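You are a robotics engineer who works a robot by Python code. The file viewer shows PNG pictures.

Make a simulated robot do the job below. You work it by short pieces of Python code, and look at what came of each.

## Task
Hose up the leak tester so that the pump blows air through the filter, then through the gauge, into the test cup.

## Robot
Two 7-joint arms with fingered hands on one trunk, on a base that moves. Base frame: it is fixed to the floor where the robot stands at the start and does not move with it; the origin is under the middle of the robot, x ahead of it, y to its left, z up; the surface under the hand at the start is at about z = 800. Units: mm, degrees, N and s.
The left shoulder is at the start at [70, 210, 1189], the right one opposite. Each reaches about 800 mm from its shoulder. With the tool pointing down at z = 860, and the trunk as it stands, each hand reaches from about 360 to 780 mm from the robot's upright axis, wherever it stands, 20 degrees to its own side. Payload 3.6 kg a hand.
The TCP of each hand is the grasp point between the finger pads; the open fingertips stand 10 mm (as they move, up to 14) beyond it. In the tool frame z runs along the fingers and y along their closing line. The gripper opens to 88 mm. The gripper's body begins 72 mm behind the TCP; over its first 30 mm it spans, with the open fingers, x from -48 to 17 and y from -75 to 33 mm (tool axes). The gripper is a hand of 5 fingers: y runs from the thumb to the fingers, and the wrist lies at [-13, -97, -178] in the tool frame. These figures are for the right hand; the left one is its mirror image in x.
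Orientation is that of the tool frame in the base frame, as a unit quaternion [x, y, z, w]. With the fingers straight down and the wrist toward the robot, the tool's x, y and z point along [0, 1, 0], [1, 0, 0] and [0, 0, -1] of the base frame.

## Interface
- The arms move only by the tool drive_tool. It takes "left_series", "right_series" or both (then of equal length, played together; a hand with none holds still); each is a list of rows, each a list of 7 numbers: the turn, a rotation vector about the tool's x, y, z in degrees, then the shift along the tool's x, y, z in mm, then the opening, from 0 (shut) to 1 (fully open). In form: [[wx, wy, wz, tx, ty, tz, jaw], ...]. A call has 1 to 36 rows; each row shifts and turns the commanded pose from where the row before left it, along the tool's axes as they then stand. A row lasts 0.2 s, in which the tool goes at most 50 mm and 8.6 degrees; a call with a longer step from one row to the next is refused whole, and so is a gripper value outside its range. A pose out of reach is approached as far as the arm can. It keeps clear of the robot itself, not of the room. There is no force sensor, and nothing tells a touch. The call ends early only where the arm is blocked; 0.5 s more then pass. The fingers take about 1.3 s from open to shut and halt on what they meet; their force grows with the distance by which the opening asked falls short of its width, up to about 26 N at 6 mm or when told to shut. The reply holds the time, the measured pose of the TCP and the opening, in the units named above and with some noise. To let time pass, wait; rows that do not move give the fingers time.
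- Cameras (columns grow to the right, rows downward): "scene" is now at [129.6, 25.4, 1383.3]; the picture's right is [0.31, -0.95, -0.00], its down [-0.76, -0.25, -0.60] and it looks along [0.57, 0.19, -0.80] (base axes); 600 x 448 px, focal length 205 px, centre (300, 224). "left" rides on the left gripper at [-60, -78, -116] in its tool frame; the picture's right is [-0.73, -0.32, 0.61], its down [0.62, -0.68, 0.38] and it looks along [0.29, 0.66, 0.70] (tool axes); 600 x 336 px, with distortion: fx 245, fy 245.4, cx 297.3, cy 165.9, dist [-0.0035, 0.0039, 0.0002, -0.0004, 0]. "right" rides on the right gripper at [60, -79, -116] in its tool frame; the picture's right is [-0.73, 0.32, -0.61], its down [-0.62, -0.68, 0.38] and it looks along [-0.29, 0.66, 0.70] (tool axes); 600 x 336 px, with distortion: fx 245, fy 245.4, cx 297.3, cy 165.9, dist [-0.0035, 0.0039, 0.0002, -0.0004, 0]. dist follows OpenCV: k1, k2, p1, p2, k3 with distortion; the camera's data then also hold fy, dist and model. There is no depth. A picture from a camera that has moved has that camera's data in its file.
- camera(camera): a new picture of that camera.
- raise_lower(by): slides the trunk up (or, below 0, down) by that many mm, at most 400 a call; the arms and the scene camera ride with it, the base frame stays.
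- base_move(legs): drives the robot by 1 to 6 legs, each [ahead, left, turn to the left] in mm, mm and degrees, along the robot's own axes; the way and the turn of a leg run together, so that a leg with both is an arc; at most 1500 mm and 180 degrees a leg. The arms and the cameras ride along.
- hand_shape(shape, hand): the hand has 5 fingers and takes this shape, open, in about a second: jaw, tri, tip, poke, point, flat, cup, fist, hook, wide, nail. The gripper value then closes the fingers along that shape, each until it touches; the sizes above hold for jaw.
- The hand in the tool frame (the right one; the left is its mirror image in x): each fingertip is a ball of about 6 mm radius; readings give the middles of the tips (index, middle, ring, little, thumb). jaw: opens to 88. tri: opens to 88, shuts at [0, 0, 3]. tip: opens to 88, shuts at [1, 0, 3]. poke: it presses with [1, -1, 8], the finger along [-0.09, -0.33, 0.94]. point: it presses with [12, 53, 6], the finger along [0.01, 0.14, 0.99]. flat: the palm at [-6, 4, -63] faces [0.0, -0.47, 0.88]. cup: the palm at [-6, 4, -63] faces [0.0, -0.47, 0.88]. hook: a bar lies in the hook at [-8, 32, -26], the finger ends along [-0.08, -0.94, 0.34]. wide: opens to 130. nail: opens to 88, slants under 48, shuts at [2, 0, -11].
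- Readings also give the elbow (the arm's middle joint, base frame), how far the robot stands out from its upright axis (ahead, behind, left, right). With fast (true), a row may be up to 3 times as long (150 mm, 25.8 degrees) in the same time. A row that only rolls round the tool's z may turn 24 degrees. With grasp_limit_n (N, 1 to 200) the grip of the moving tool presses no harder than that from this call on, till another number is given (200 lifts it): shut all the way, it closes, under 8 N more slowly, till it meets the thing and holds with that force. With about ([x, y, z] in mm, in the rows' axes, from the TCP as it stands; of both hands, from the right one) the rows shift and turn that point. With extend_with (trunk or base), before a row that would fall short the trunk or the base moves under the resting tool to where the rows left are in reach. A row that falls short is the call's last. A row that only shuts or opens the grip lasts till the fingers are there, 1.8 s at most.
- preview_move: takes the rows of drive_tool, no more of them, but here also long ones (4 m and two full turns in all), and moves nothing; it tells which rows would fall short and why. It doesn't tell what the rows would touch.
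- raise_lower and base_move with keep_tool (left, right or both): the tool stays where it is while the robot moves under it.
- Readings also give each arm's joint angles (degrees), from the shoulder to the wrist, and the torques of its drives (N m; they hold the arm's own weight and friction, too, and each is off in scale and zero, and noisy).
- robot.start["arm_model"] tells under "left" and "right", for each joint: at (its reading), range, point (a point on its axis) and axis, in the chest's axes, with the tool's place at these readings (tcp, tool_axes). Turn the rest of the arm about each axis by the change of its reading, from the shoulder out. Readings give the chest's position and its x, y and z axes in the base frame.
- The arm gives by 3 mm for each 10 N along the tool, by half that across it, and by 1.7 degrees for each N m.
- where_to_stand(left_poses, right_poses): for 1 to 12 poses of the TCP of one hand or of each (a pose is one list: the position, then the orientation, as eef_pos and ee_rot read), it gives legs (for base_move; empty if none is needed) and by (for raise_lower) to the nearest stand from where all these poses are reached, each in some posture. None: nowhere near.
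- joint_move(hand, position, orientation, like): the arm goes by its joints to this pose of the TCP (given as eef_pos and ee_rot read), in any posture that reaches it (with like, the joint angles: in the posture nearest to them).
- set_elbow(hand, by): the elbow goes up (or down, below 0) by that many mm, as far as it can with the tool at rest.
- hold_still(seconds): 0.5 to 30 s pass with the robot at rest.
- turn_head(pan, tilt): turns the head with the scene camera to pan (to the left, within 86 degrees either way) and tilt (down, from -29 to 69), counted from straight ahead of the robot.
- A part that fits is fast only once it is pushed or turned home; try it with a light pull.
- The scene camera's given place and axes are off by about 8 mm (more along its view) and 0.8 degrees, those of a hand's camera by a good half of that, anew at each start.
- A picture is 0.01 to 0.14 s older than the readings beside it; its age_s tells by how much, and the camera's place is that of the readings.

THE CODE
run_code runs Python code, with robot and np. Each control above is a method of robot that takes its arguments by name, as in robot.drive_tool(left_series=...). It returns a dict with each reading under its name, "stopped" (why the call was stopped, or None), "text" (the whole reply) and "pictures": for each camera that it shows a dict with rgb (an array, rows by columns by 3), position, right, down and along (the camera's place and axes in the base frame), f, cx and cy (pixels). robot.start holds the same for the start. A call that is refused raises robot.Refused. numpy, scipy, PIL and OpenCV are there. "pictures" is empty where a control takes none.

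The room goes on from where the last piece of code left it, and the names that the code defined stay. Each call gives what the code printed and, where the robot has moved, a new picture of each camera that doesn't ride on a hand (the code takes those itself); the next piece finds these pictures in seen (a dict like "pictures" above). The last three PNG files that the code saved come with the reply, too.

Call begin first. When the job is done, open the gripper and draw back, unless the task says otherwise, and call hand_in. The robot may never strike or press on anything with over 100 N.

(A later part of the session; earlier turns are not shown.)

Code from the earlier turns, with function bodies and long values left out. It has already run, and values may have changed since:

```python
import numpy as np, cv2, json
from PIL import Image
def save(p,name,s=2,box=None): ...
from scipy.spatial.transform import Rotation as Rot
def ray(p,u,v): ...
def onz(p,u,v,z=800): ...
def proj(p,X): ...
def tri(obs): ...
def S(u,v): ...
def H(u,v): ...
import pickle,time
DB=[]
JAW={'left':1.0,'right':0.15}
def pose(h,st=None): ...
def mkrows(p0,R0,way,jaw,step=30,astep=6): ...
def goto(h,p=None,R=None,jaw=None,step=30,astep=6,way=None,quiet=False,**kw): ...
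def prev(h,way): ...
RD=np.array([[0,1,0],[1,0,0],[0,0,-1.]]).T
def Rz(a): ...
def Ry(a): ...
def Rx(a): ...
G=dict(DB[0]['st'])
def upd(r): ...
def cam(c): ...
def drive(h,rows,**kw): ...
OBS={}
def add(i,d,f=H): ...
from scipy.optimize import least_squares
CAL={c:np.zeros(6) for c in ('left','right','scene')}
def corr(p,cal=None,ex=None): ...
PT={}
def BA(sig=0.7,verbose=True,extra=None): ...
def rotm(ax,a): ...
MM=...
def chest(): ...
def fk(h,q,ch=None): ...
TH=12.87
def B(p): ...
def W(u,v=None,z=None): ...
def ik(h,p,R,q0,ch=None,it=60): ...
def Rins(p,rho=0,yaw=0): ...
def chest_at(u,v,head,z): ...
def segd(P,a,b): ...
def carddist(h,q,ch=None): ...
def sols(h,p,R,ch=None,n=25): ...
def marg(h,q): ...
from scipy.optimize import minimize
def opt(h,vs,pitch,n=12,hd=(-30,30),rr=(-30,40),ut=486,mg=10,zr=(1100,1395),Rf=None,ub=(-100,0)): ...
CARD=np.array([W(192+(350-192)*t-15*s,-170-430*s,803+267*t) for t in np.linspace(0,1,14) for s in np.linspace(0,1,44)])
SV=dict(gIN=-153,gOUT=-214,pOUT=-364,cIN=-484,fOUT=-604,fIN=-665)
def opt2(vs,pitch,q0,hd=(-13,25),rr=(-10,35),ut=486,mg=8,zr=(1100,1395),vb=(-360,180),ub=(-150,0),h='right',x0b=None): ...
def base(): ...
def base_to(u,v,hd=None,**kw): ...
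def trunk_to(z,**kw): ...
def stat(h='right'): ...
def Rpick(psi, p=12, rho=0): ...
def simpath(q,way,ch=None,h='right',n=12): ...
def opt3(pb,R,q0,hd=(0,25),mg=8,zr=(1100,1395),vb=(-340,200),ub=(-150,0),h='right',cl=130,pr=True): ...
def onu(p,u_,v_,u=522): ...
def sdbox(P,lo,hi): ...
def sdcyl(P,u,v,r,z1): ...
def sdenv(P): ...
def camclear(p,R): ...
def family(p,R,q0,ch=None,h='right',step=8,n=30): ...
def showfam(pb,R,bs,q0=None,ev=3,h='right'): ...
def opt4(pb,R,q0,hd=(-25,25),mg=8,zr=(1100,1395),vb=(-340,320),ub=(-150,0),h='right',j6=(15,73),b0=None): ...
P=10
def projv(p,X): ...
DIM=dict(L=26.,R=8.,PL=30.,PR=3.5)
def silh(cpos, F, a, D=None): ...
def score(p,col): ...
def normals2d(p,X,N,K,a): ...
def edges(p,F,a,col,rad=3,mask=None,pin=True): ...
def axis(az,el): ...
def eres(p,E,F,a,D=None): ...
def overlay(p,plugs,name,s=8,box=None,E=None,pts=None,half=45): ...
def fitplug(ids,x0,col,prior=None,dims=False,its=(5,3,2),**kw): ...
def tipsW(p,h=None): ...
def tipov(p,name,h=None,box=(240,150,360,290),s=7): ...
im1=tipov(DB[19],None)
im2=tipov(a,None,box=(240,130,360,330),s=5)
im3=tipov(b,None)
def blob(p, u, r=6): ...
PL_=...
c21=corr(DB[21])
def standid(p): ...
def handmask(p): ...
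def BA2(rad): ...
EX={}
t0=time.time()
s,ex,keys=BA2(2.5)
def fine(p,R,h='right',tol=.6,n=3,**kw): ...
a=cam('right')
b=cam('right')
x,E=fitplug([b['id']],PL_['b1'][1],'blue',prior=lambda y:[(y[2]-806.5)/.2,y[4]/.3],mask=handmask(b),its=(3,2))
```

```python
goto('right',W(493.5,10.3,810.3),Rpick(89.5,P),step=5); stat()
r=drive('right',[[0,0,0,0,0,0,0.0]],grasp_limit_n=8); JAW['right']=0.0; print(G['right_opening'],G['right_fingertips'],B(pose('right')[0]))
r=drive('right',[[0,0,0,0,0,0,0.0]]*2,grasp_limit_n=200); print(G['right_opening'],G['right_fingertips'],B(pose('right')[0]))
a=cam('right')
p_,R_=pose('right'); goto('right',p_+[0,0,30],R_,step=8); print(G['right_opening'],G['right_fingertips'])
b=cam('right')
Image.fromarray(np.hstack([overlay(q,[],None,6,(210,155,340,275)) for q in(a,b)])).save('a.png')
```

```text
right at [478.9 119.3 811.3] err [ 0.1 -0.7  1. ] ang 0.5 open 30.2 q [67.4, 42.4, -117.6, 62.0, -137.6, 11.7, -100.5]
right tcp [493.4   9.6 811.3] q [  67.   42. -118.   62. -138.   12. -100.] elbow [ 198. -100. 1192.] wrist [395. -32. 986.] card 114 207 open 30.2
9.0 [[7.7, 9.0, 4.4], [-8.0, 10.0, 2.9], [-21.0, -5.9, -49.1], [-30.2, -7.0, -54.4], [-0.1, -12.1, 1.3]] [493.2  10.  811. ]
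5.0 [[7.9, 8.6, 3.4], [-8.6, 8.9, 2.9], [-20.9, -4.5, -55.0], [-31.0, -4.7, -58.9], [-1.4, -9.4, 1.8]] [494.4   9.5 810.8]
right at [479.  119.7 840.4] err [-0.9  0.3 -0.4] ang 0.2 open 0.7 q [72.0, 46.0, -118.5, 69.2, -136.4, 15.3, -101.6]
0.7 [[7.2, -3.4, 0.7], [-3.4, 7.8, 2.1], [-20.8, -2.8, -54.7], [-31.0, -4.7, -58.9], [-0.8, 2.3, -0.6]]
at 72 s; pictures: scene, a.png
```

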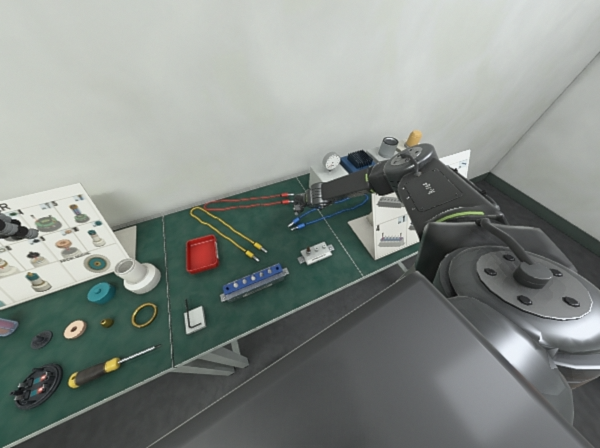

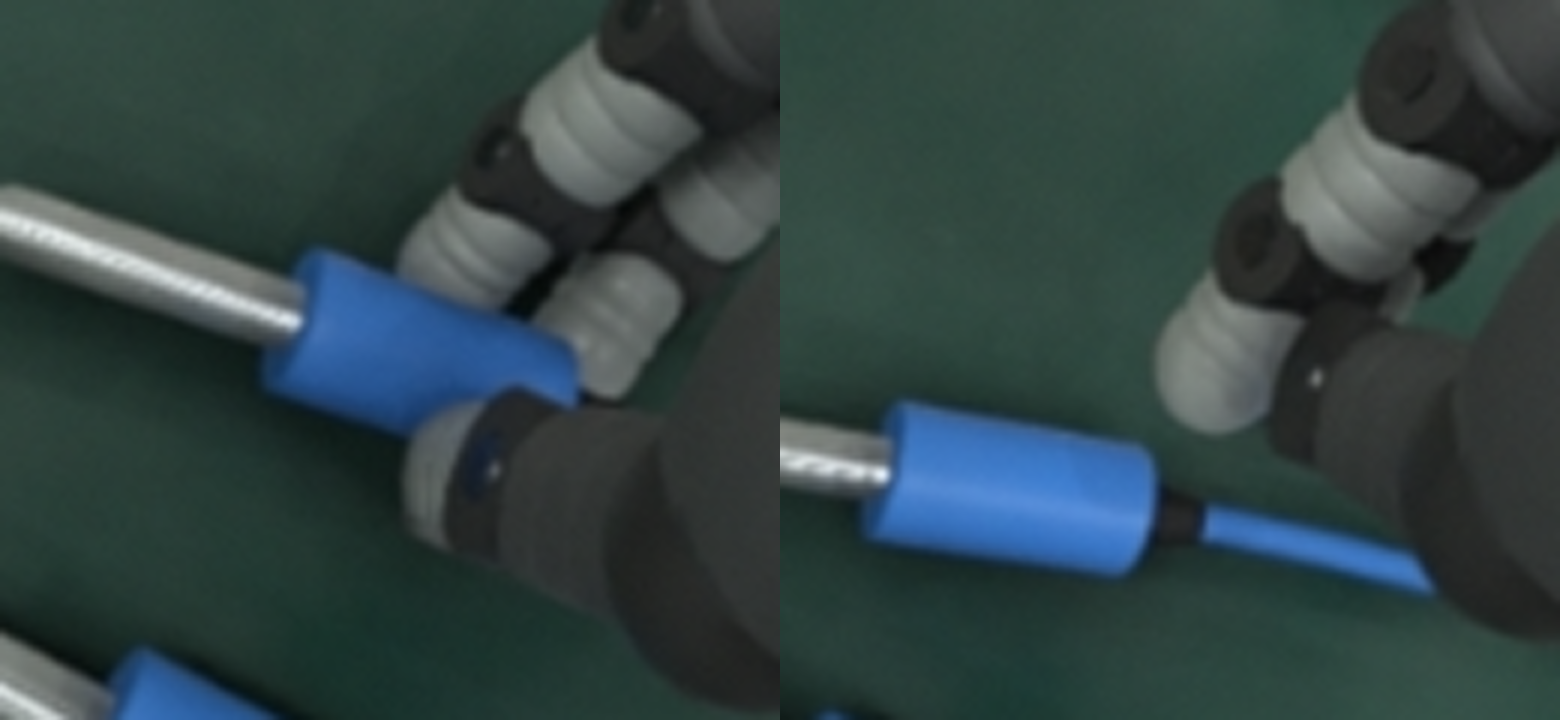

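```python
def score(p,col):
    im=p['rgb'].astype(float);R,Gc,Bc=im[...,0],im[...,1],im[...,2]
    s={'blue':Bc-(R+Gc)/2,'red':R-(Gc+Bc)/2,'yellow':(R+Gc)/2-Bc}[col]
    return s,np.minimum(R,105)*1.3
DIM.update(PR=3.2,R=7.0)
def locate(p,col,f_,t_,z=806.7,name='a.png',**kw):
    q=corr(p); F=B(onz(q,*f_,z));T=B(onz(q,*t_,z))
    x,E=fitplug([p['id']],[*F,np.degrees(np.arctan2(T[1]-F[1],T[0]-F[0])),0],col,prior=lambda y:[(y[2]-z)/.1,y[4]/.2],mask=handmask(p),its=(4,3,2),**kw)
    if name: overlay(q,[(W(x[:3]),axis(*x[3:5]))],name,E=E[0])
    return x
drive('right',[[0,0,0,0,0,0,.35]]); JAW['right']=.35
c=cam('right'); save(c,'b.png')
x=locate(c,'blue',(210+110/6,155+470/6),(210-110/6,155+430/6))
```

```text
fit [479.7  34.7 806.7 110.   -0. ] n [59] med res 0.06
at 73 s; pictures: scene, b.png, a.png
```

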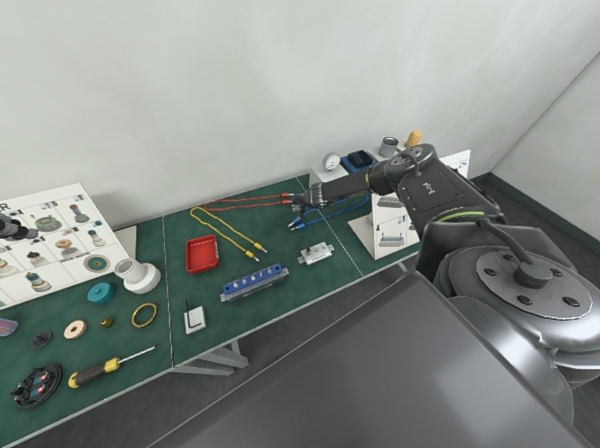

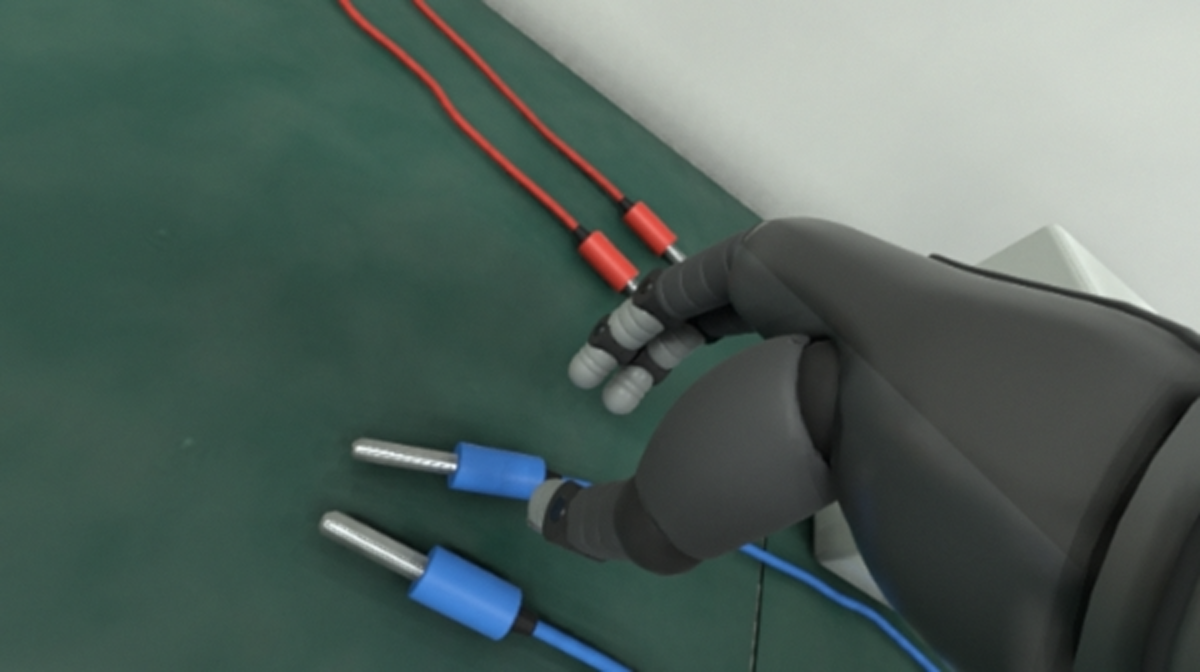

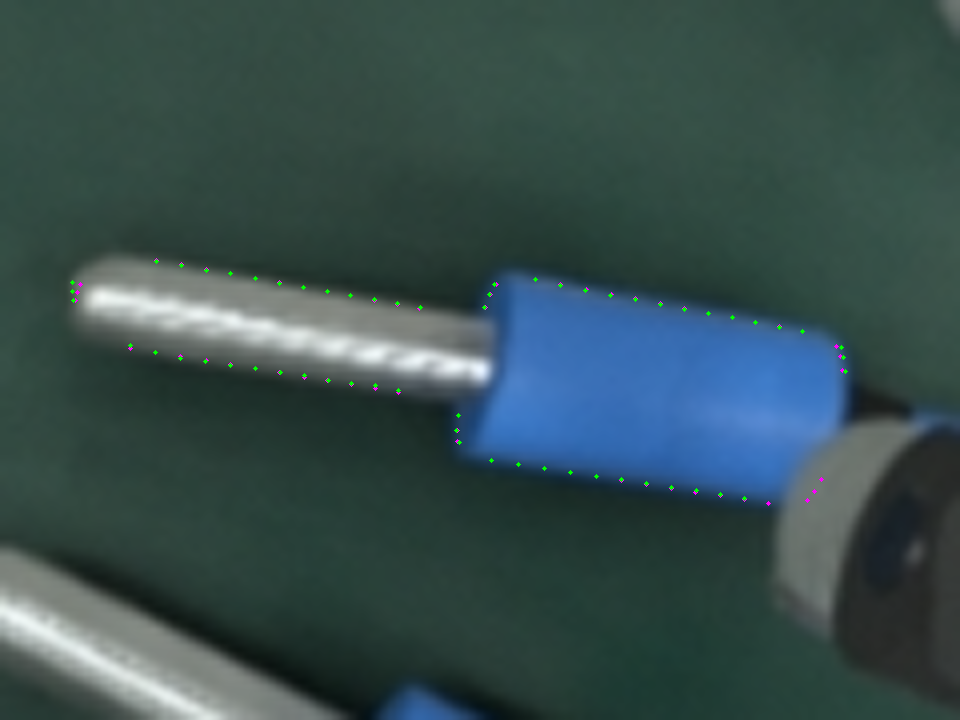

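```python
def look(p,s=6,box=(210,155,340,275)): return overlay(p,[],None,s,box)
a_=B(axis(x[3],0)); T=x[:3]-13.6*a_; T[2]=810.3; Rg=Rpick(108,P)
o,ok=simpath(np.array(G['right_joint angles']),[(W(T)+[0,0,25],Rg),(W(T),Rg)]); print(ok,o[-1],carddist('right',o[-1]))
print(prev('right',[(W(T)+[0,0,25],Rg),(W(T),Rg)]))
goto('right',W(T)+[0,0,22],Rg,jaw=.28,astep=4); stat()
fine(W(T)+[0,0,8],Rg,n=2,step=8); c=cam('right')
x,E=fitplug([c['id']],x,'blue',prior=lambda y:[(y[2]-806.7)/.1,y[4]/.2],mask=handmask(c),its=(3,2))
Image.fromarray(look(c)).save('a.png')
```

```text
True [  77.    33.5 -146.    55.8 -127.8  -11.4 -103. ] (np.float64(114.8282658996238), np.float64(216.12722909914916))
every row is in reach
right fingertips at the last pose, as now bent (base frame): [[481.0, 147.0, 809.0], [488.0, 135.0, 807.0], [477.0, 102.0, 854.0], [483.0, 93.0, 858.0], [448.0, 119.0, 808.0]]
right at [466.5 129.9 833.9] err [-0.8  0.7  1.6] ang 0.4 open 24.6 q [82.1, 36.2, -147.2, 62.4, -125.3, -9.6, -106.4]
right tcp [483.7  22.7 833.9] q [  82.   36. -147.   62. -125.  -10. -106.] elbow [ 228.  -79. 1239.] wrist [ 404.  -51. 1007.] card 111 227 open 24.6
fine [485.9  22.6 817.5] err [ 1.6  0.7 -0.8] ang 0.25 open 24.6
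fit [479.5  33.6 806.7 109.7  -0. ] n [45] med res 0.09
at 76 s; pictures: scene, a.png
```

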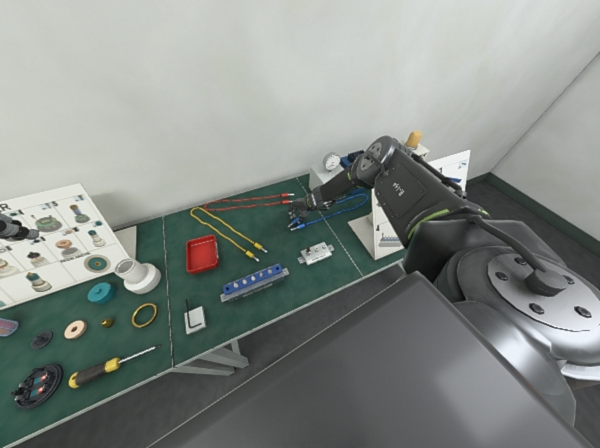

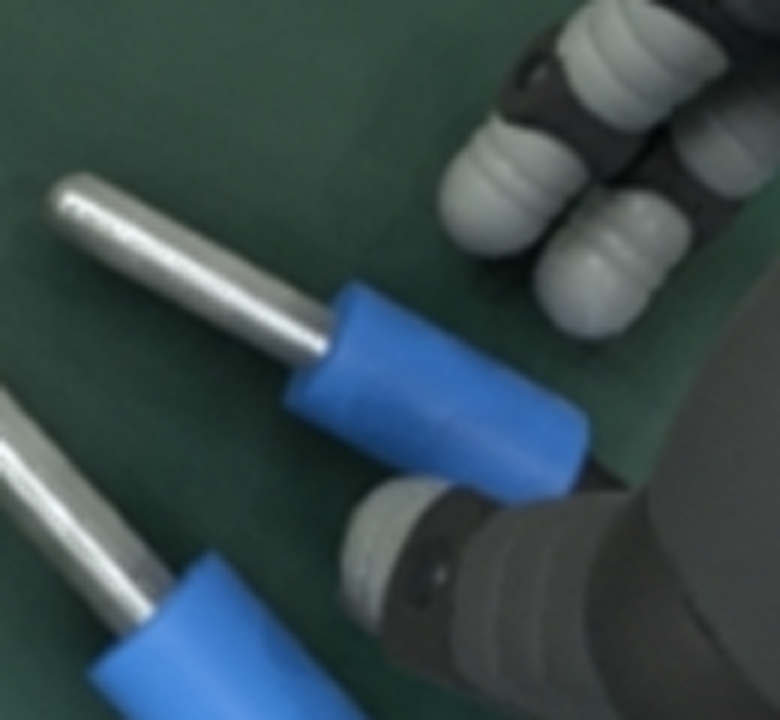

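```python
def intool(x,p):
    t,R=pose('right',p['st']); return R.T@(W(x[:3])-t),R.T@axis(*x[3:5])
def fromtool(Ft,at,p=None):
    t,R=pose('right',p['st'] if p else None); F=B(t+R@Ft); a=B(R@at); return np.r_[F,np.degrees(np.arctan2(a[1],a[0])),np.degrees(np.arcsin(a[2]))]
def showtool(x,p):
    Ft,at=intool(x,p); print('in tool F',Ft,'pitch %.1f yaw %.1f'%(np.degrees(np.arcsin(at[2])),np.degrees(np.arctan2(at[1],at[0]))),'tip',Ft+30*at); return Ft,at
T=x[:3]-13.6*B(axis(x[3],0)); T[2]=810.3
goto('right',W(T),Rg,step=4); stat()
drive('right',[[0,0,0,0,0,0,0.0]]*2,grasp_limit_n=8); JAW['right']=0.0; print(G['right_opening'],G['right_fingertips'],B(pose('right')[0]))
a=cam('right')
xa,E=fitplug([a['id']],x,'blue',prior=lambda y:[(y[2]-806.7)/1,y[4]/1],mask=handmask(a),its=(3,2)); Ft,at=showtool(xa,a)
p_,R_=pose('right'); goto('right',p_+[0,0,10],R_,step=4); print(G['right_opening'],G['right_fingertips'])
b=cam('right')
Image.fromarray(np.hstack([look(a),look(b)])).save('a.png')
```

```text
right at [468.3 128.4 812.2] err [1.  0.3 1.9] ang 0.3 open 24.6 q [77.2, 34.8, -144.6, 57.3, -127.7, -10.3, -104.9]
right tcp [485.1  20.9 812.2] q [  77.   35. -145.   57. -128.  -10. -105.] elbow [ 226.  -72. 1217.] wrist [403. -50. 985.] card 113 216 open 24.6
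8.7 [[7.0, 9.8, 4.0], [-6.8, 10.1, 4.4], [-21.1, -6.7, -49.9], [-29.6, -7.2, -55.2], [0.2, -10.9, 2.8]] [483.2  21.5 812.5]
fit [477.3  34.2 807.4 106.4  -0.2] n [32] med res 0.08
in tool F [12.8 -1.8  7.4] pitch 9.9 yaw 1.4 tip [42.3 -1.  12.6]
right at [467.3 128.1 822.2] err [ 1.  -0.5 -0.3] ang 0.1 open 8.7 q [79.2, 36.0, -144.8, 59.9, -128.0, -9.2, -105.1]
8.7 [[7.0, 9.8, 4.0], [-7.7, 9.7, 4.1], [-21.2, -5.7, -54.5], [-31.5, -5.1, -58.7], [0.2, -10.9, 2.8]]
at 80 s; pictures: scene, a.png
```

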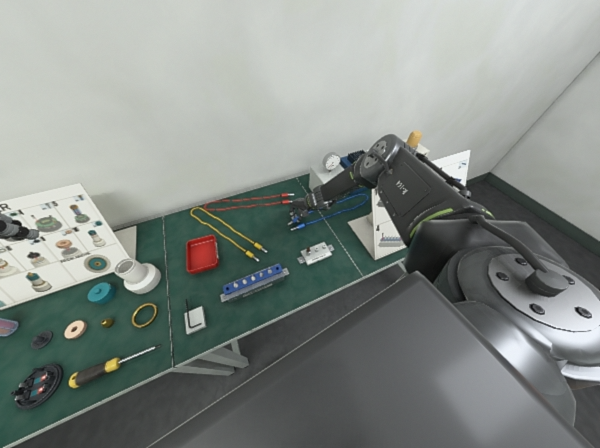

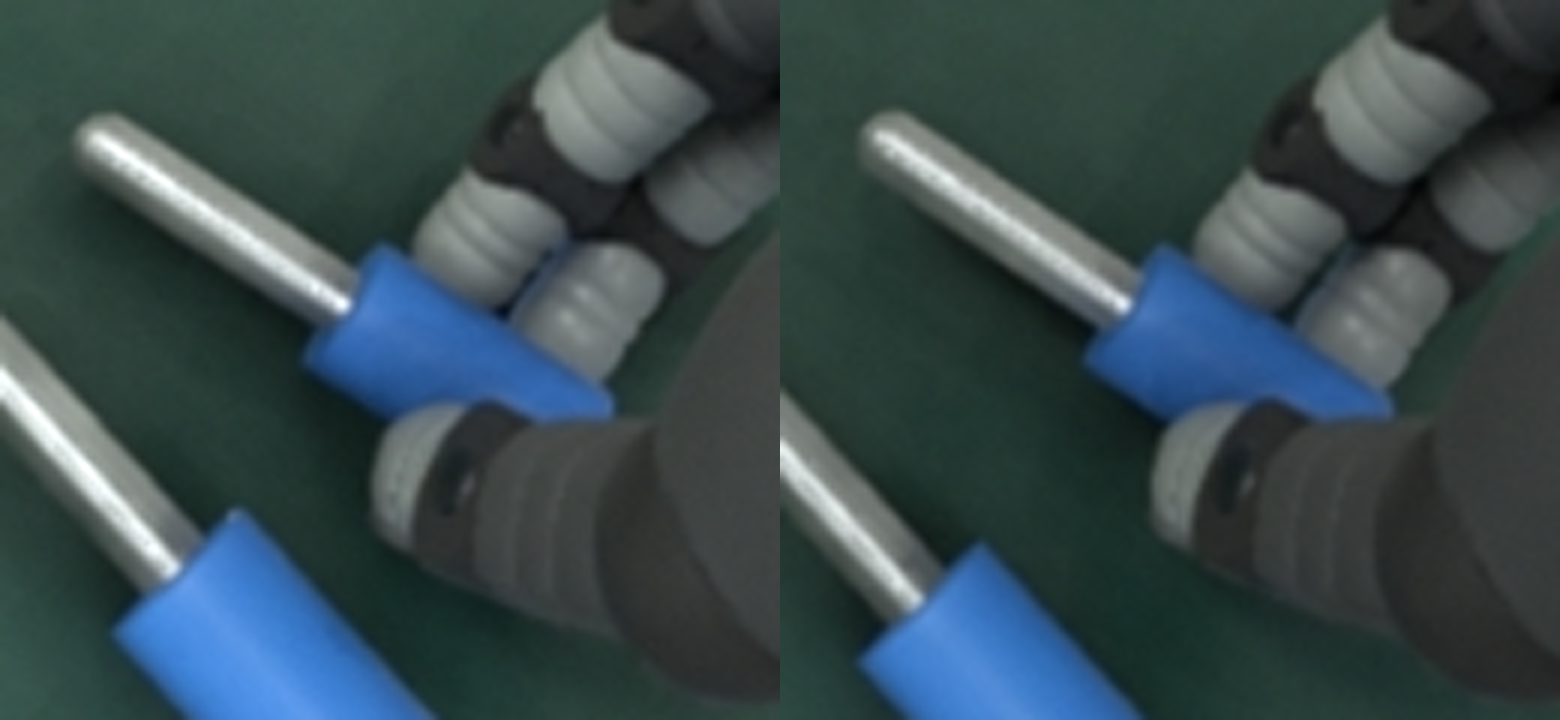

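```python
ims=[look(b,4)]
for F_ in (11,14):
    drive('right',[[0,0,0,0,0,0,0.0]]*3,grasp_limit_n=F_); upd(robot.hold_still(seconds=1.5)); print(F_,G['right_opening'],G['right_fingertips'])
    c=cam('right'); ims.append(look(c,4))
    xa,E=fitplug([c['id']],fromtool(Ft,at,c),'blue',prior=lambda y:[(intool(y,c)[0][1]+1.8)/.3,(intool(y,c)[1][1]-.024)/.02],mask=handmask(c),its=(3,2)); showtool(xa,c)
Image.fromarray(np.hstack(ims)).save('a.png')
```

```text
11 8.4 [[7.0, 9.8, 4.0], [-6.9, 10.0, 3.3], [-20.6, -4.1, -54.4], [-31.5, -5.1, -58.7], [0.9, -11.2, 2.3]]
fit [477.8  33.9 817.5 106.7   0.1] n [32] med res 0.10
in tool F [13.1 -1.9  7. ] pitch 9.7 yaw 1.2 tip [42.7 -1.2 12.1]
14 7.9 [[7.0, 9.8, 4.0], [-6.9, 10.0, 3.3], [-20.6, -4.1, -54.4], [-31.5, -5.1, -58.7], [1.1, -10.4, 2.2]]
fit [477.8  34.  817.4 106.6  -0.7] n [31] med res 0.09
in tool F [13.2 -1.8  7.2] pitch 10.5 yaw 1.3 tip [42.7 -1.1 12.6]
at 84 s; pictures: scene, a.png
```

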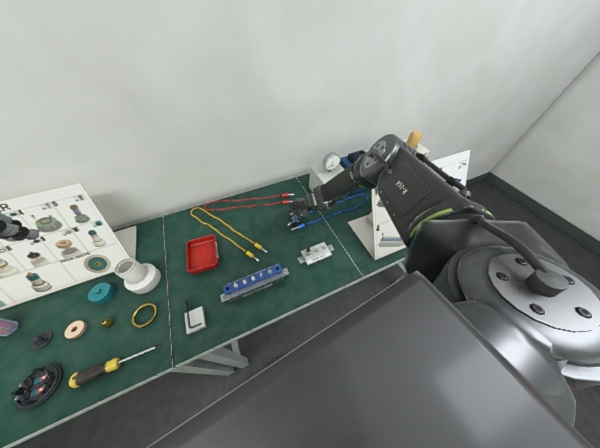

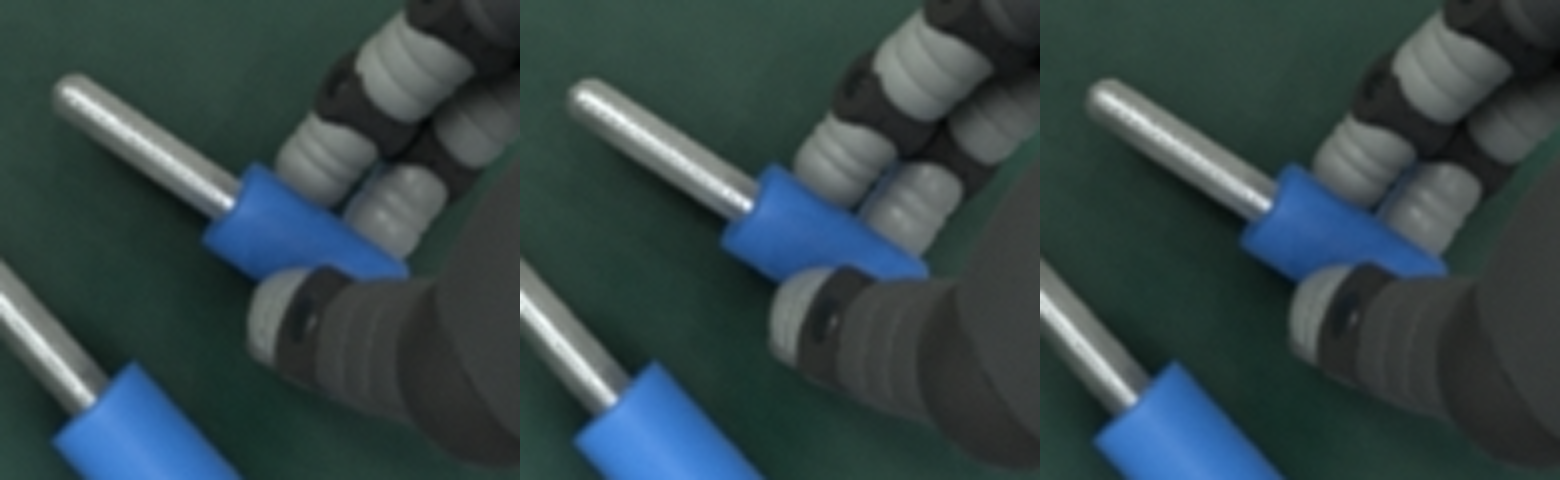

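```python
drive('right',[[0,0,0,0,0,0,0.0]],grasp_limit_n=12)
goto('right',W(470,25,900),Rpick(95,P),step=15); stat()
ROLL=dict(gIN=5,gOUT=-6,pOUT=20,cIN=7,fOUT=20,fIN=-3)
def opt5(k,ut=470,hd=25,ub=0,vb=(-345,180),zr=(1150,1300),rho=None,cl=None):
    h='right'; vs=SV[k]; R=Rins(P,ROLL[k] if rho is None else rho); lo,hi=MM[h]['rng'].T
    wr=W(ut,vs,850)+R@[-13,-97,-178]; cl=cl or min(np.linalg.norm(CARD-wr,axis=1).min()-2,110)
    bl=np.r_[lo,vb[0]/5,zr[0]/5,-10]; bh=np.r_[hi,vb[1]/5,zr[1]/5,40]
    def ch(x): return chest_at(ub,x[7]*5,TH+hd,x[8]*5)
    def eq(x):
        p_,R_,_,_=fk(h,x[:7],ch(x)); return np.r_[(p_-W(ut,vs,850))/5,Rot.from_matrix(R@R_.T).as_rotvec(degrees=True)]
    def iq(x): return np.r_[np.array(carddist(h,x[:7],ch(x)))-cl,x[:7]-lo-x[9],hi-x[:7]-x[9]]
    x0=np.clip(np.r_[[80,39,-139,100,-118,70,18],(vs+100)/5,1290/5,5],bl,bh)
    x=minimize(lambda x:-x[9],x0,method='SLSQP',bounds=list(zip(bl,bh)),constraints=[dict(type='eq',fun=eq),dict(type='ineq',fun=iq)],options=dict(maxiter=100)).x
    print(k,'ok' if np.abs(eq(x)).max()<.2 else 'FAIL','marg %.0f'%x[9],'card %.0f'%min(carddist(h,x[:7],ch(x))),'q',x[:7].round(),'base v,z',np.round(x[7:9]*5),'elbow',B(fk(h,x[:7],ch(x))[2][3]).round(),'wrist',B(wr).round())
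    return x
for k in SV: opt5(k); opt5(k,zr=(1150,1395))
```

```text
right at [451.8 129.  899.3] err [-0.8 -0.1 -0.7] ang 0.7 open 8.1 q [82.8, 53.6, -123.6, 85.2, -135.5, 18.4, -105.0]
right tcp [469.2  25.1 899.3] q [  83.   54. -124.   85. -136.   18. -105.] elbow [ 181. -148. 1257.] wrist [ 374.  -30. 1071.] card 123 253 open 8.1
gIN FAIL marg 0 card 94 q [  85.   27. -147.   98. -109.   66.   22.] base v,z [ -84. 1300.] elbow [ 455. -245. 1254.] wrist [ 426.  -71. 1031.]
gIN FAIL marg 0 card 93 q [  69.   39. -147.   87. -125.   56.   20.] base v,z [  39. 1395.] elbow [ 429. -194. 1286.] wrist [ 426.  -71. 1031.]
gOUT FAIL marg -0 card 84 q [  95.   28. -138.  108. -100.   81.   21.] base v,z [-198. 1202.] elbow [ 458. -356. 1206.] wrist [ 426.  -99. 1012.]
gOUT FAIL marg -0 card 84 q [  95.   28. -138.  108. -100.   81.   21.] base v,z [-198. 1202.] elbow [ 458. -356. 1206.] wrist [ 426.  -99. 1012.]
pOUT ok marg 15 card 85 q [  83.   35. -132.  104. -115.   66.   21.] base v,z [-345. 1300.] elbow [ 452. -540. 1250.] wrist [ 426. -332. 1046.]
pOUT ok marg 20 card 83 q [  66.   33. -127.   88. -123.   61.   18.] base v,z [-329. 1393.] elbow [ 431. -521. 1269.] wrist [ 426. -332. 1046.]
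cIN FAIL marg 0 card 88 q [  91.   42. -147.  110. -116.   70.   20.] base v,z [-345. 1291.] elbow [ 449. -580. 1271.] wrist [ 426. -409. 1034.]
cIN ok marg 0 card 88 q [  90.   41. -147.  110. -116.   69.   20.] base v,z [-345. 1293.] elbow [ 449. -579. 1271.] wrist [ 426. -409. 1034.]
fOUT FAIL marg 0 card 91 q [  86.   49. -147.  107. -125.   62.   18.] base v,z [-345. 1300.] elbow [ 435. -618. 1260.] wrist [ 426. -572. 1046.]
fOUT FAIL marg 0 card 91 q [  79.   44. -147.   99. -126.   56.   20.] base v,z [-345. 1345.] elbow [ 436. -599. 1276.] wrist [ 426. -572. 1046.]
fIN FAIL marg 0 card 98 q [  87.   41. -147.  106. -117.   68.   19.] base v,z [-345. 1274.] elbow [ 448. -579. 1240.] wrist [ 426. -559. 1018.]
fIN FAIL marg 0 card 98 q [  87.   41. -147.  106. -117.   68.   19.] base v,z [-345. 1274.] elbow [ 448. -579. 1240.] wrist [ 426. -559. 1018.]
at 87 s; pictures: scene
```

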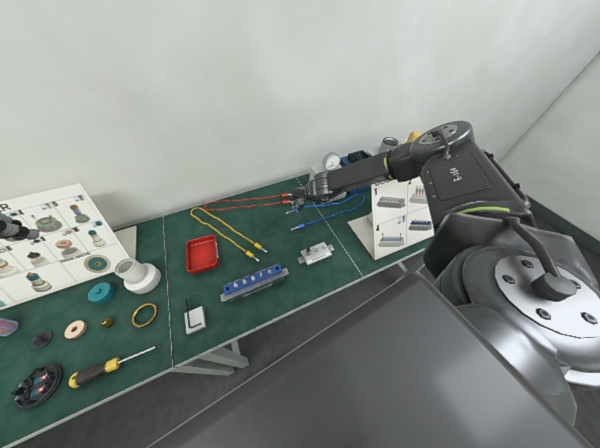

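```python
def RW(p):  # robot frame -> base frame
    x,y,hd=G['robot x, y, heading']; return Rz(hd)@np.array(p,float)+[x,y,0]
def Rrob(): return Rz(G['robot x, y, heading'][2])
way=[(RW([400,330,1200]),Rrob()@Rz(-50)@RD),(RW([330,400,1080]),Rrob()@Rz(-115)@RD)]
print(prev('left',way))
o,ok=simpath(np.array(G['left_joint angles']),way,h='left'); print(ok,o[-1], B(way[-1][0]))
```

```text
every row is in reach
left fingertips at the last pose, as now bent (base frame): [[-8.0, 671.0, 1078.0], [5.0, 668.0, 1077.0], [19.0, 666.0, 1080.0], [32.0, 667.0, 1096.0], [8.0, 768.0, 1079.0]]
False [-10.4  79.5  29.2 116.7 110.7 -81.  -35.2] [ 162.7  700.2 1080. ]
at 87 s; pictures: scene
```

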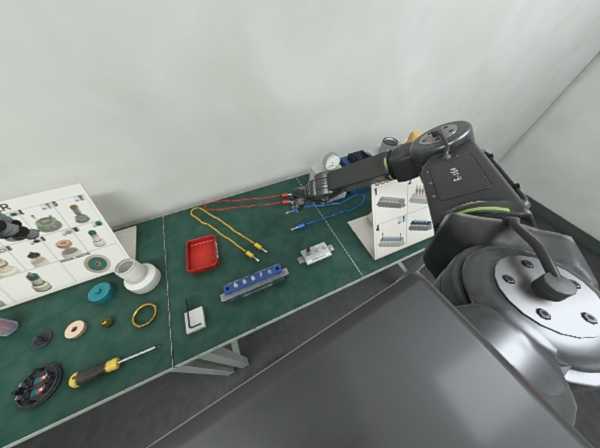

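```python
goto('left',way=way); stat('left'); a=cam('left'); 
im=cv2.resize(a['rgb'],None,fx=2,fy=2,interpolation=cv2.INTER_CUBIC); q=corr(a)
for z in(600,800,1000):
    for x_ in(-100,0,100,200):
        u=(projv(q,RW([x_,0,z]))*2+.5).astype(int); cv2.circle(im,tuple(u.tolist()),3,(255,0,255),-1); cv2.putText(im,f'{x_},{z}',tuple(u.tolist()),0,.45,(255,255,0),1)
Image.fromarray(im).save('a.png')
```

```text
left at [   1.9  718.5 1079.8] err [-0.8 -0.3 -0.2] ang 0.3 open 87.8 q [-4.8, 102.9, -14.2, 104.1, 135.1, -80.5, -113.3]
left tcp [ 161.9  700.  1079.8] q [  -5.  103.  -14.  104.  135.  -80. -113.] elbow [ -70.  788. 1360.] wrist [ 204.  788. 1258.] card 987 815 open 87.8
at 92 s; pictures: scene, a.png
```

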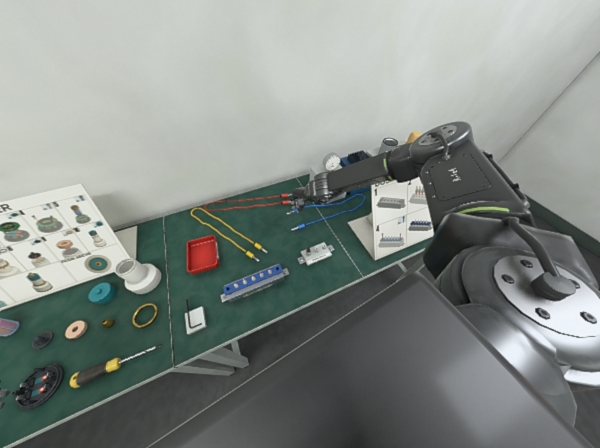

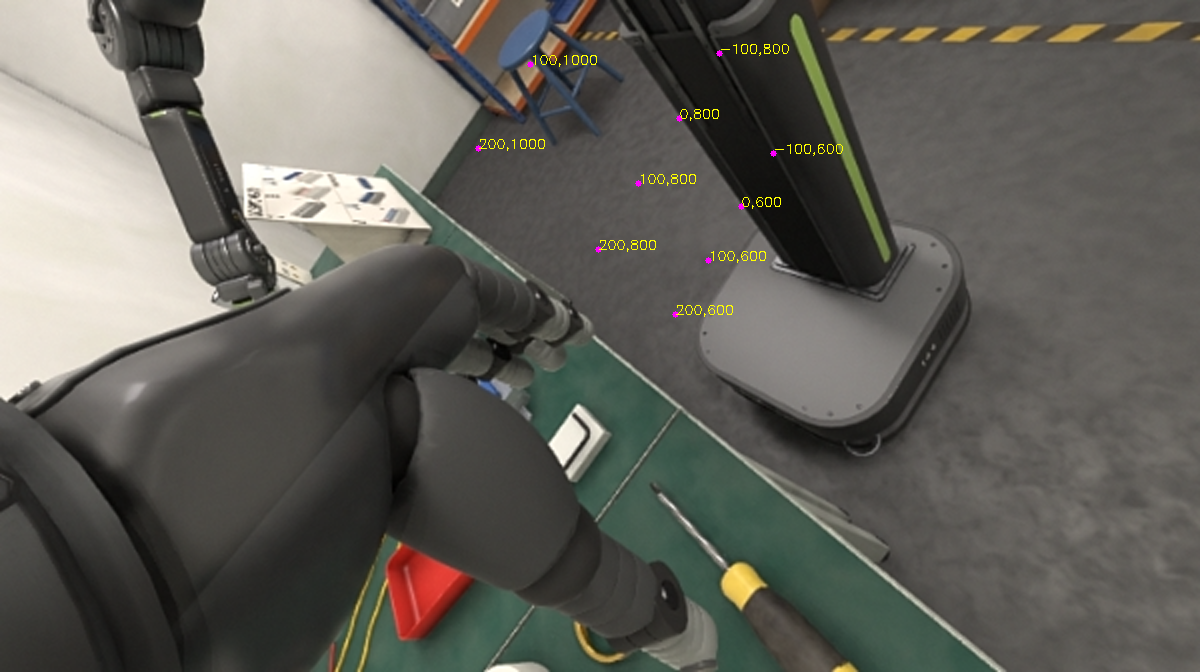

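```python
def toR(p): x,y,hd=G['robot x, y, heading']; return Rz(hd).T@(p-[x,y,0])
for z in(200,250,300):
    print(z,[tuple(toR(onz(q,*H(*u),z))[:2].round()) for u in[(752,232),(715,290),(698,335),(708,365),(750,395),(810,424),(845,428),(880,405),(920,345),(955,290),(962,260),(935,230),(773,265),(880,298),(913,247)]])
for k in SV:
    for hd,ub in((25,50),(32,40)): opt5(k,ub=ub,hd=hd,cl=82,vb=(-300,180),zr=(1150,1395))
```

```text
200 [(np.float64(-143.0), np.float64(-256.0)), (np.float64(31.0), np.float64(-259.0)), (np.float64(153.0), np.float64(-232.0)), (np.float64(207.0), np.float64(-162.0)), (np.float64(223.0), np.float64(-31.0)), (np.float64(217.0), np.float64(109.0)), (np.float64(192.0), np.float64(167.0)), (np.float64(125.0), np.float64(198.0)), (np.float64(-8.0), np.float64(204.0)), (np.float64(-128.0), np.float64(207.0)), (np.float64(-189.0), np.float64(191.0)), (np.float64(-238.0), np.float64(122.0)), (np.float64(-75.0), np.float64(-153.0)), (np.float64(-72.0), np.float64(99.0)), (np.float64(-194.0), np.float64(102.0))]
250 [(np.float64(-120.0), np.float64(-218.0)), (np.float64(45.0), np.float64(-222.0)), (np.float64(161.0), np.float64(-196.0)), (np.float64(212.0), np.float64(-129.0)), (np.float64(227.0), np.float64(-5.0)), (np.float64(221.0), np.float64(128.0)), (np.float64(198.0), np.float64(184.0)), (np.float64(134.0), np.float64(213.0)), (np.float64(8.0), np.float64(218.0)), (np.float64(-106.0), np.float64(221.0)), (np.float64(-164.0), np.float64(206.0)), (np.float64(-211.0), np.float64(140.0)), (np.float64(-56.0), np.float64(-121.0)), (np.float64(-53.0), np.float64(118.0)), (np.float64(-169.0), np.float64(122.0))]
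300 [(np.float64(-98.0), np.float64(-181.0)), (np.float64(59.0), np.float64(-184.0)), (np.float64(168.0), np.float64(-159.0)), (np.float64(217.0), np.float64(-97.0)), (np.float64(231.0), np.float64(21.0)), (np.float64(225.0), np.float64(147.0)), (np.float64(203.0), np.float64(200.0)), (np.float64(143.0), np.float64(228.0)), (np.float64(24.0), np.float64(233.0)), (np.float64(-85.0), np.float64(235.0)), (np.float64(-139.0), np.float64(221.0)), (np.float64(-184.0), np.float64(159.0)), (np.float64(-37.0), np.float64(-88.0)), (np.float64(-35.0), np.float64(138.0)), (np.float64(-144.0), np.float64(141.0))]
gIN ok marg 18 card 103 q [  55.   65. -129.   98. -146.   63.   12.] base v,z [ 161. 1395.] elbow [ 416. -197. 1295.] wrist [ 426.  -71. 1031.]
gIN ok marg 19 card 109 q [  52.   68. -128.  100. -145.   62.   18.] base v,z [ 134. 1395.] elbow [ 438. -191. 1298.] wrist [ 426.  -71. 1031.]
gOUT ok marg 16 card 88 q [  52.   66. -131.   91. -146.   65.   10.] base v,z [ 180. 1395.] elbow [ 409. -184. 1291.] wrist [ 426.  -99. 1012.]
gOUT ok marg 18 card 94 q [  47.   70. -129.   92. -146.   63.   15.] base v,z [ 166. 1395.] elbow [ 426. -172. 1296.] wrist [ 426.  -99. 1012.]
pOUT ok marg 22 card 84 q [  58.   56. -125.  103. -142.   59.   20.] base v,z [-192. 1395.] elbow [ 442. -507. 1280.] wrist [ 426. -332. 1046.]
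pOUT ok marg 22 card 85 q [  57.   59. -125.  104. -142.   59.   25.] base v,z [-221. 1395.] elbow [ 461. -500. 1283.] wrist [ 426. -332. 1046.]
cIN ok marg 19 card 85 q [  56.   64. -128.  100. -145.   62.   13.] base v,z [-187. 1395.] elbow [ 419. -542. 1294.] wrist [ 426. -409. 1034.]
cIN ok marg 19 card 87 q [  53.   67. -128.  101. -145.   62.   18.] base v,z [-214. 1395.] elbow [ 440. -536. 1297.] wrist [ 426. -409. 1034.]
fOUT FAIL marg 17 card 44 q [  69.  101. -130.  127. -146.   54.   -6.] base v,z [-233. 1323.] elbow [ 292. -690. 1319.] wrist [ 426. -572. 1046.]
fOUT FAIL marg 11 card 49 q [  61.   96. -130.  133. -153.   57.   17.] base v,z [-285. 1351.] elbow [ 357. -698. 1339.] wrist [ 426. -572. 1046.]
fIN ok marg 17 card 87 q [  53.   67. -130.   93. -147.   64.   10.] base v,z [-286. 1395.] elbow [ 408. -652. 1294.] wrist [ 426. -559. 1018.]
fIN FAIL marg 10 card 29 q [  58.   82. -137.  119. -154.   71.   22.] base v,z [-277. 1395.] elbow [ 403. -654. 1344.] wrist [ 426. -559. 1018.]
at 92 s; pictures: none, as the robot has not moved
```

```python
goto('left',way=[(RW([400,330,1200]),Rrob()@Rz(-50)@RD),(RW([390,260,1230]),Rrob()@Rz(-25)@RD)]); stat('left')
goto('right',W(465,15,910),Rpick(50,P),step=15,astep=4); stat()
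trunk_to(1395); stat()
base_to(-40,200,15,keep_tool='right'); stat()
a=cam('right'); save(a,'a.png')
```

```text
left at [ 103.3  604.5 1228.4] err [-0.5 -0.4 -1.6] ang 0.4 open 87.8 q [10.7, 140.1, -8.8, 136.5, 129.2, -23.8, 3.3]
left tcp [ 235.4  566.3 1228.4] q [ 11. 140.  -9. 136. 129. -24.   3.] elbow [-108.  683. 1534.] wrist [ 146.  609. 1409.] card 874 814 open 87.8
right at [448.4 117.9 909.1] err [-1.6 -0.3 -0.9] ang 0.6 open 8.5 q [73.5, 51.5, -107.1, 93.2, -147.1, 61.2, -63.2]
right tcp [463.4  15.1 909.1] q [  74.   52. -107.   93. -147.   61.  -63.] elbow [ 185. -137. 1231.] wrist [ 362.   44. 1084.] card 169 233 open 8.5
chest [-182.2, 235.1, 1394.6] None
right tcp [ 463.4   14.8 1005.1] q [  74.   51. -107.   93. -147.   61.  -63.] elbow [ 182. -137. 1326.] wrist [ 360.   43. 1179.] card 225 308 open 8.5
base [-36.6 202.4  14.4] chest z 1395.1
right tcp [ 461.5   15.2 1005.8] q [  67.   63. -107.  119. -157.   79.  -45.] elbow [ 288. -203. 1323.] wrist [ 359.   43. 1180.] card 203 260 open 8.3
at 106 s; pictures: scene, a.png
```

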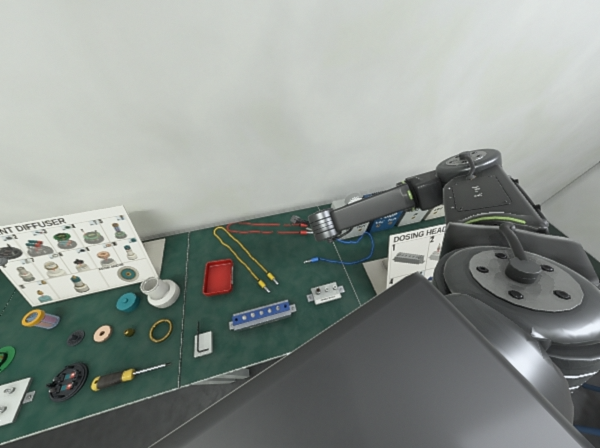

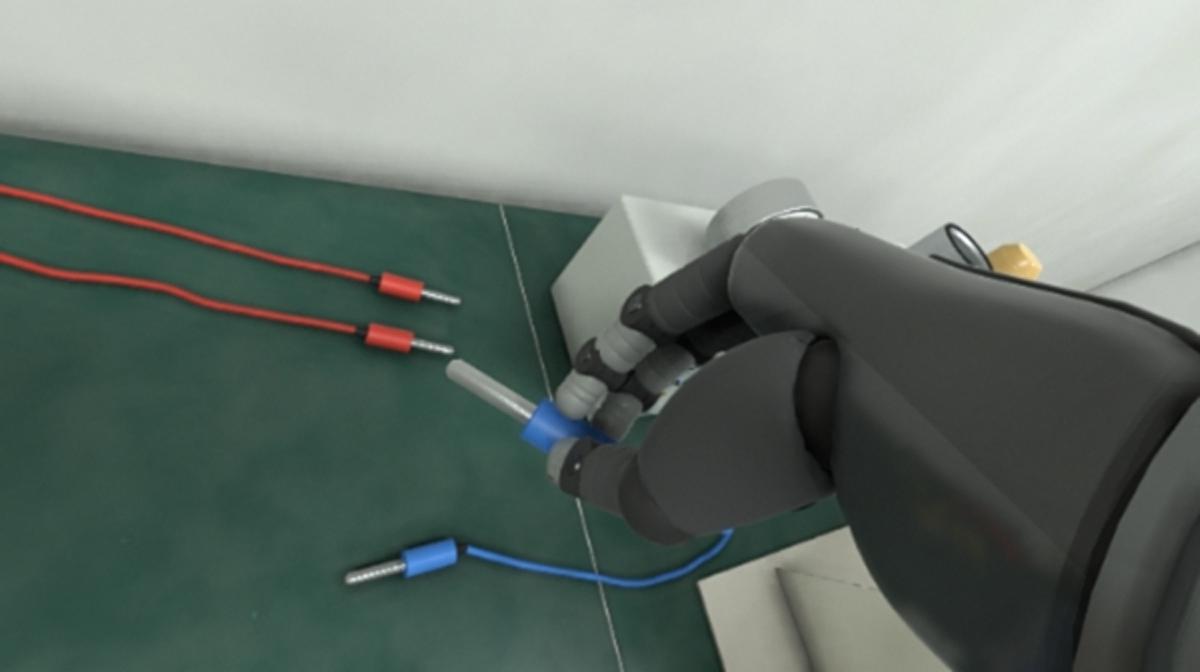

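```python
def inhand(p,col,Ft,at,ys=.3,name=None,**kw):
    x0=fromtool(Ft,at,p); y0=Ft[1]; ay=at[1]
    xa,E=fitplug([p['id']],x0,col,prior=lambda y:[(intool(y,p)[0][1]-y0)/ys,(intool(y,p)[1][1]-ay)/.02],mask=handmask(p),its=(5,3,2),**kw)
    F2,a2=showtool(xa,p)
    im=overlay(corr(p),[(W(xa[:3]),axis(*xa[3:5]))],name,6,(210,155,340,275),E=E[0])
    return F2,a2,im
Ft=np.array([13.1,-1.85,7.15]); at=np.array([np.cos(np.radians(10.2)),.023,np.sin(np.radians(10.2))]); at/=np.linalg.norm(at)
F2,a2,im=inhand(a,'blue',Ft,at)
Image.fromarray(np.hstack([look(c),im])).save('a.png'); print(G['right_fingertips'])
s_=cam('scene'); save(s_,'b.png',5,(270,180,470,320))
```

```text
fit [ 468.8   26.9 1000.9   48.7   -3.4] n [30] med res 0.03
in tool F [12.6 -1.8  7.2] pitch 13.0 yaw 1.4 tip [41.8 -1.1 13.9]
[[7.0, 7.3, 1.3], [-7.3, 8.7, 3.6], [-20.6, -4.1, -54.4], [-31.5, -5.1, -58.7], [0.4, -8.8, 2.4]]
at 106 s; pictures: a.png, b.png
```

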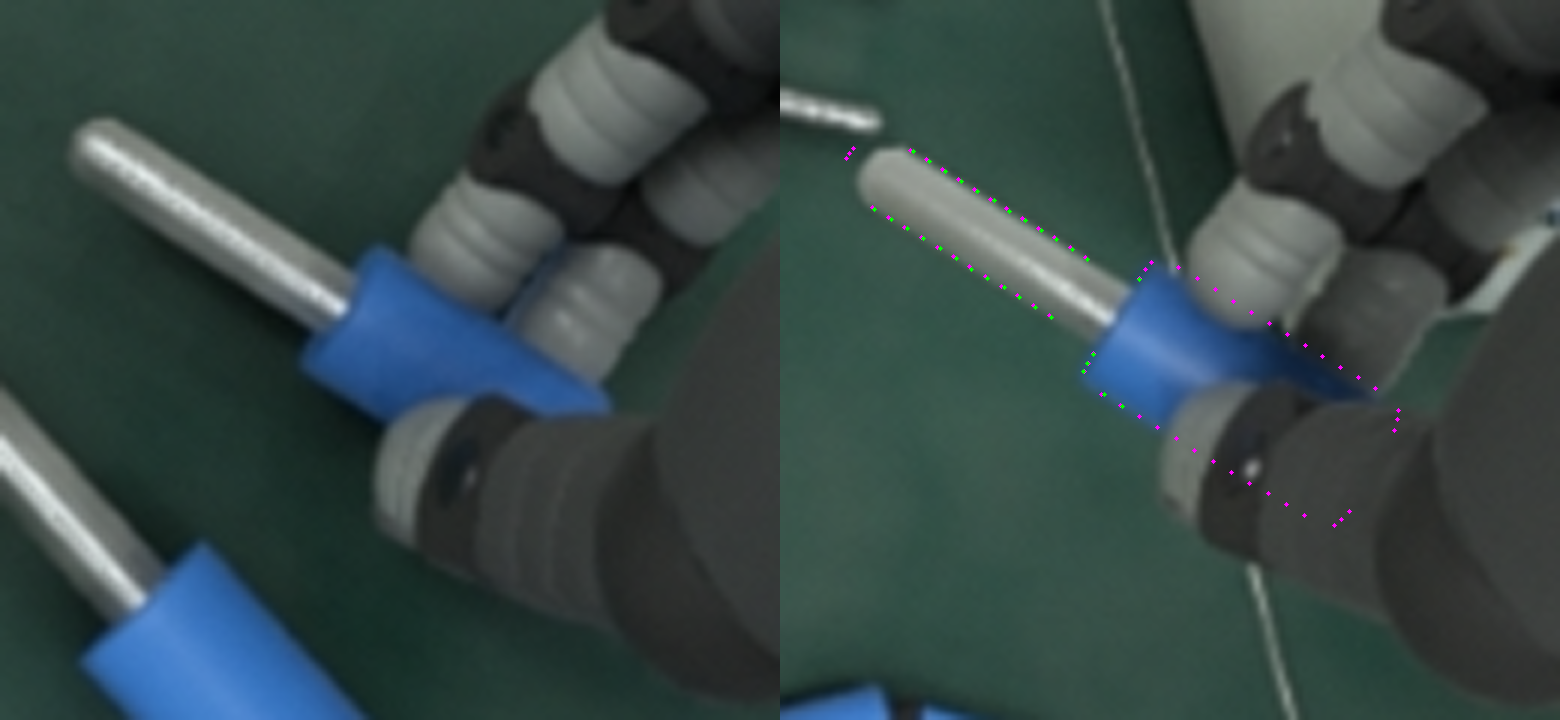

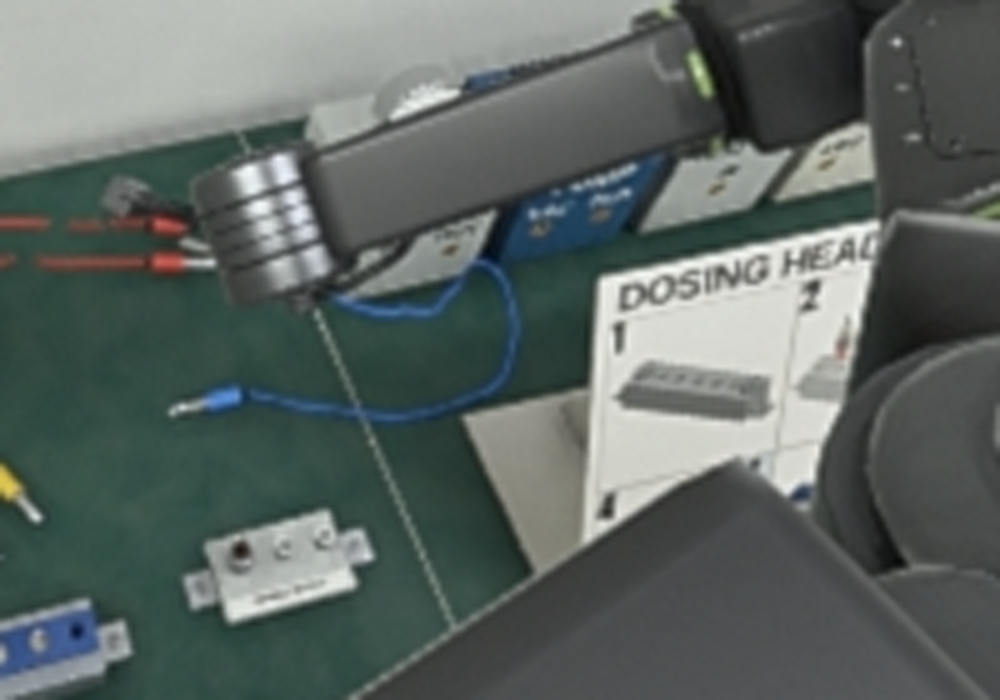

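```python
x2=locate(a,'blue',H(405,566),H(345,581),name=None)
way=[(W(500,50,880),Rpick(62,P)),(W(500,50,817),Rpick(62,P))]
print(prev('right',way))
goto('right',way=way,step=35,grasp_limit_n=6); stat(); print(G['right_fingertips'])
b=cam('right'); save(b,'a.png')
```

```text
fit [454.   28.2 806.7  90.   -0. ] n [63] med res 0.10
every row is in reach
right fingertips at the last pose, as now bent (base frame): [[487.0, 165.0, 816.0], [484.0, 151.0, 813.0], [465.0, 132.0, 867.0], [461.0, 122.0, 869.0], [469.0, 163.0, 815.0]]
right at [476.5 158.1 817.8] err [ 0.2 -2.   0.8] ang 0.2 open 0.1 q [65.1, 29.2, -141.6, 73.9, -164.3, 46.7, -18.4]
right tcp [499.7  48.  817.8] q [  65.   29. -142.   74. -164.   47.  -18.] elbow [ 349.  -54. 1258.] wrist [394.  55. 991.] card 179 221 open 0.1
[[8.1, 4.8, 2.7], [-7.4, 2.6, 3.6], [-21.9, -6.5, -51.8], [-29.9, -7.1, -57.0], [0.4, -2.1, 1.8]]
at 108 s; pictures: scene, a.png
```

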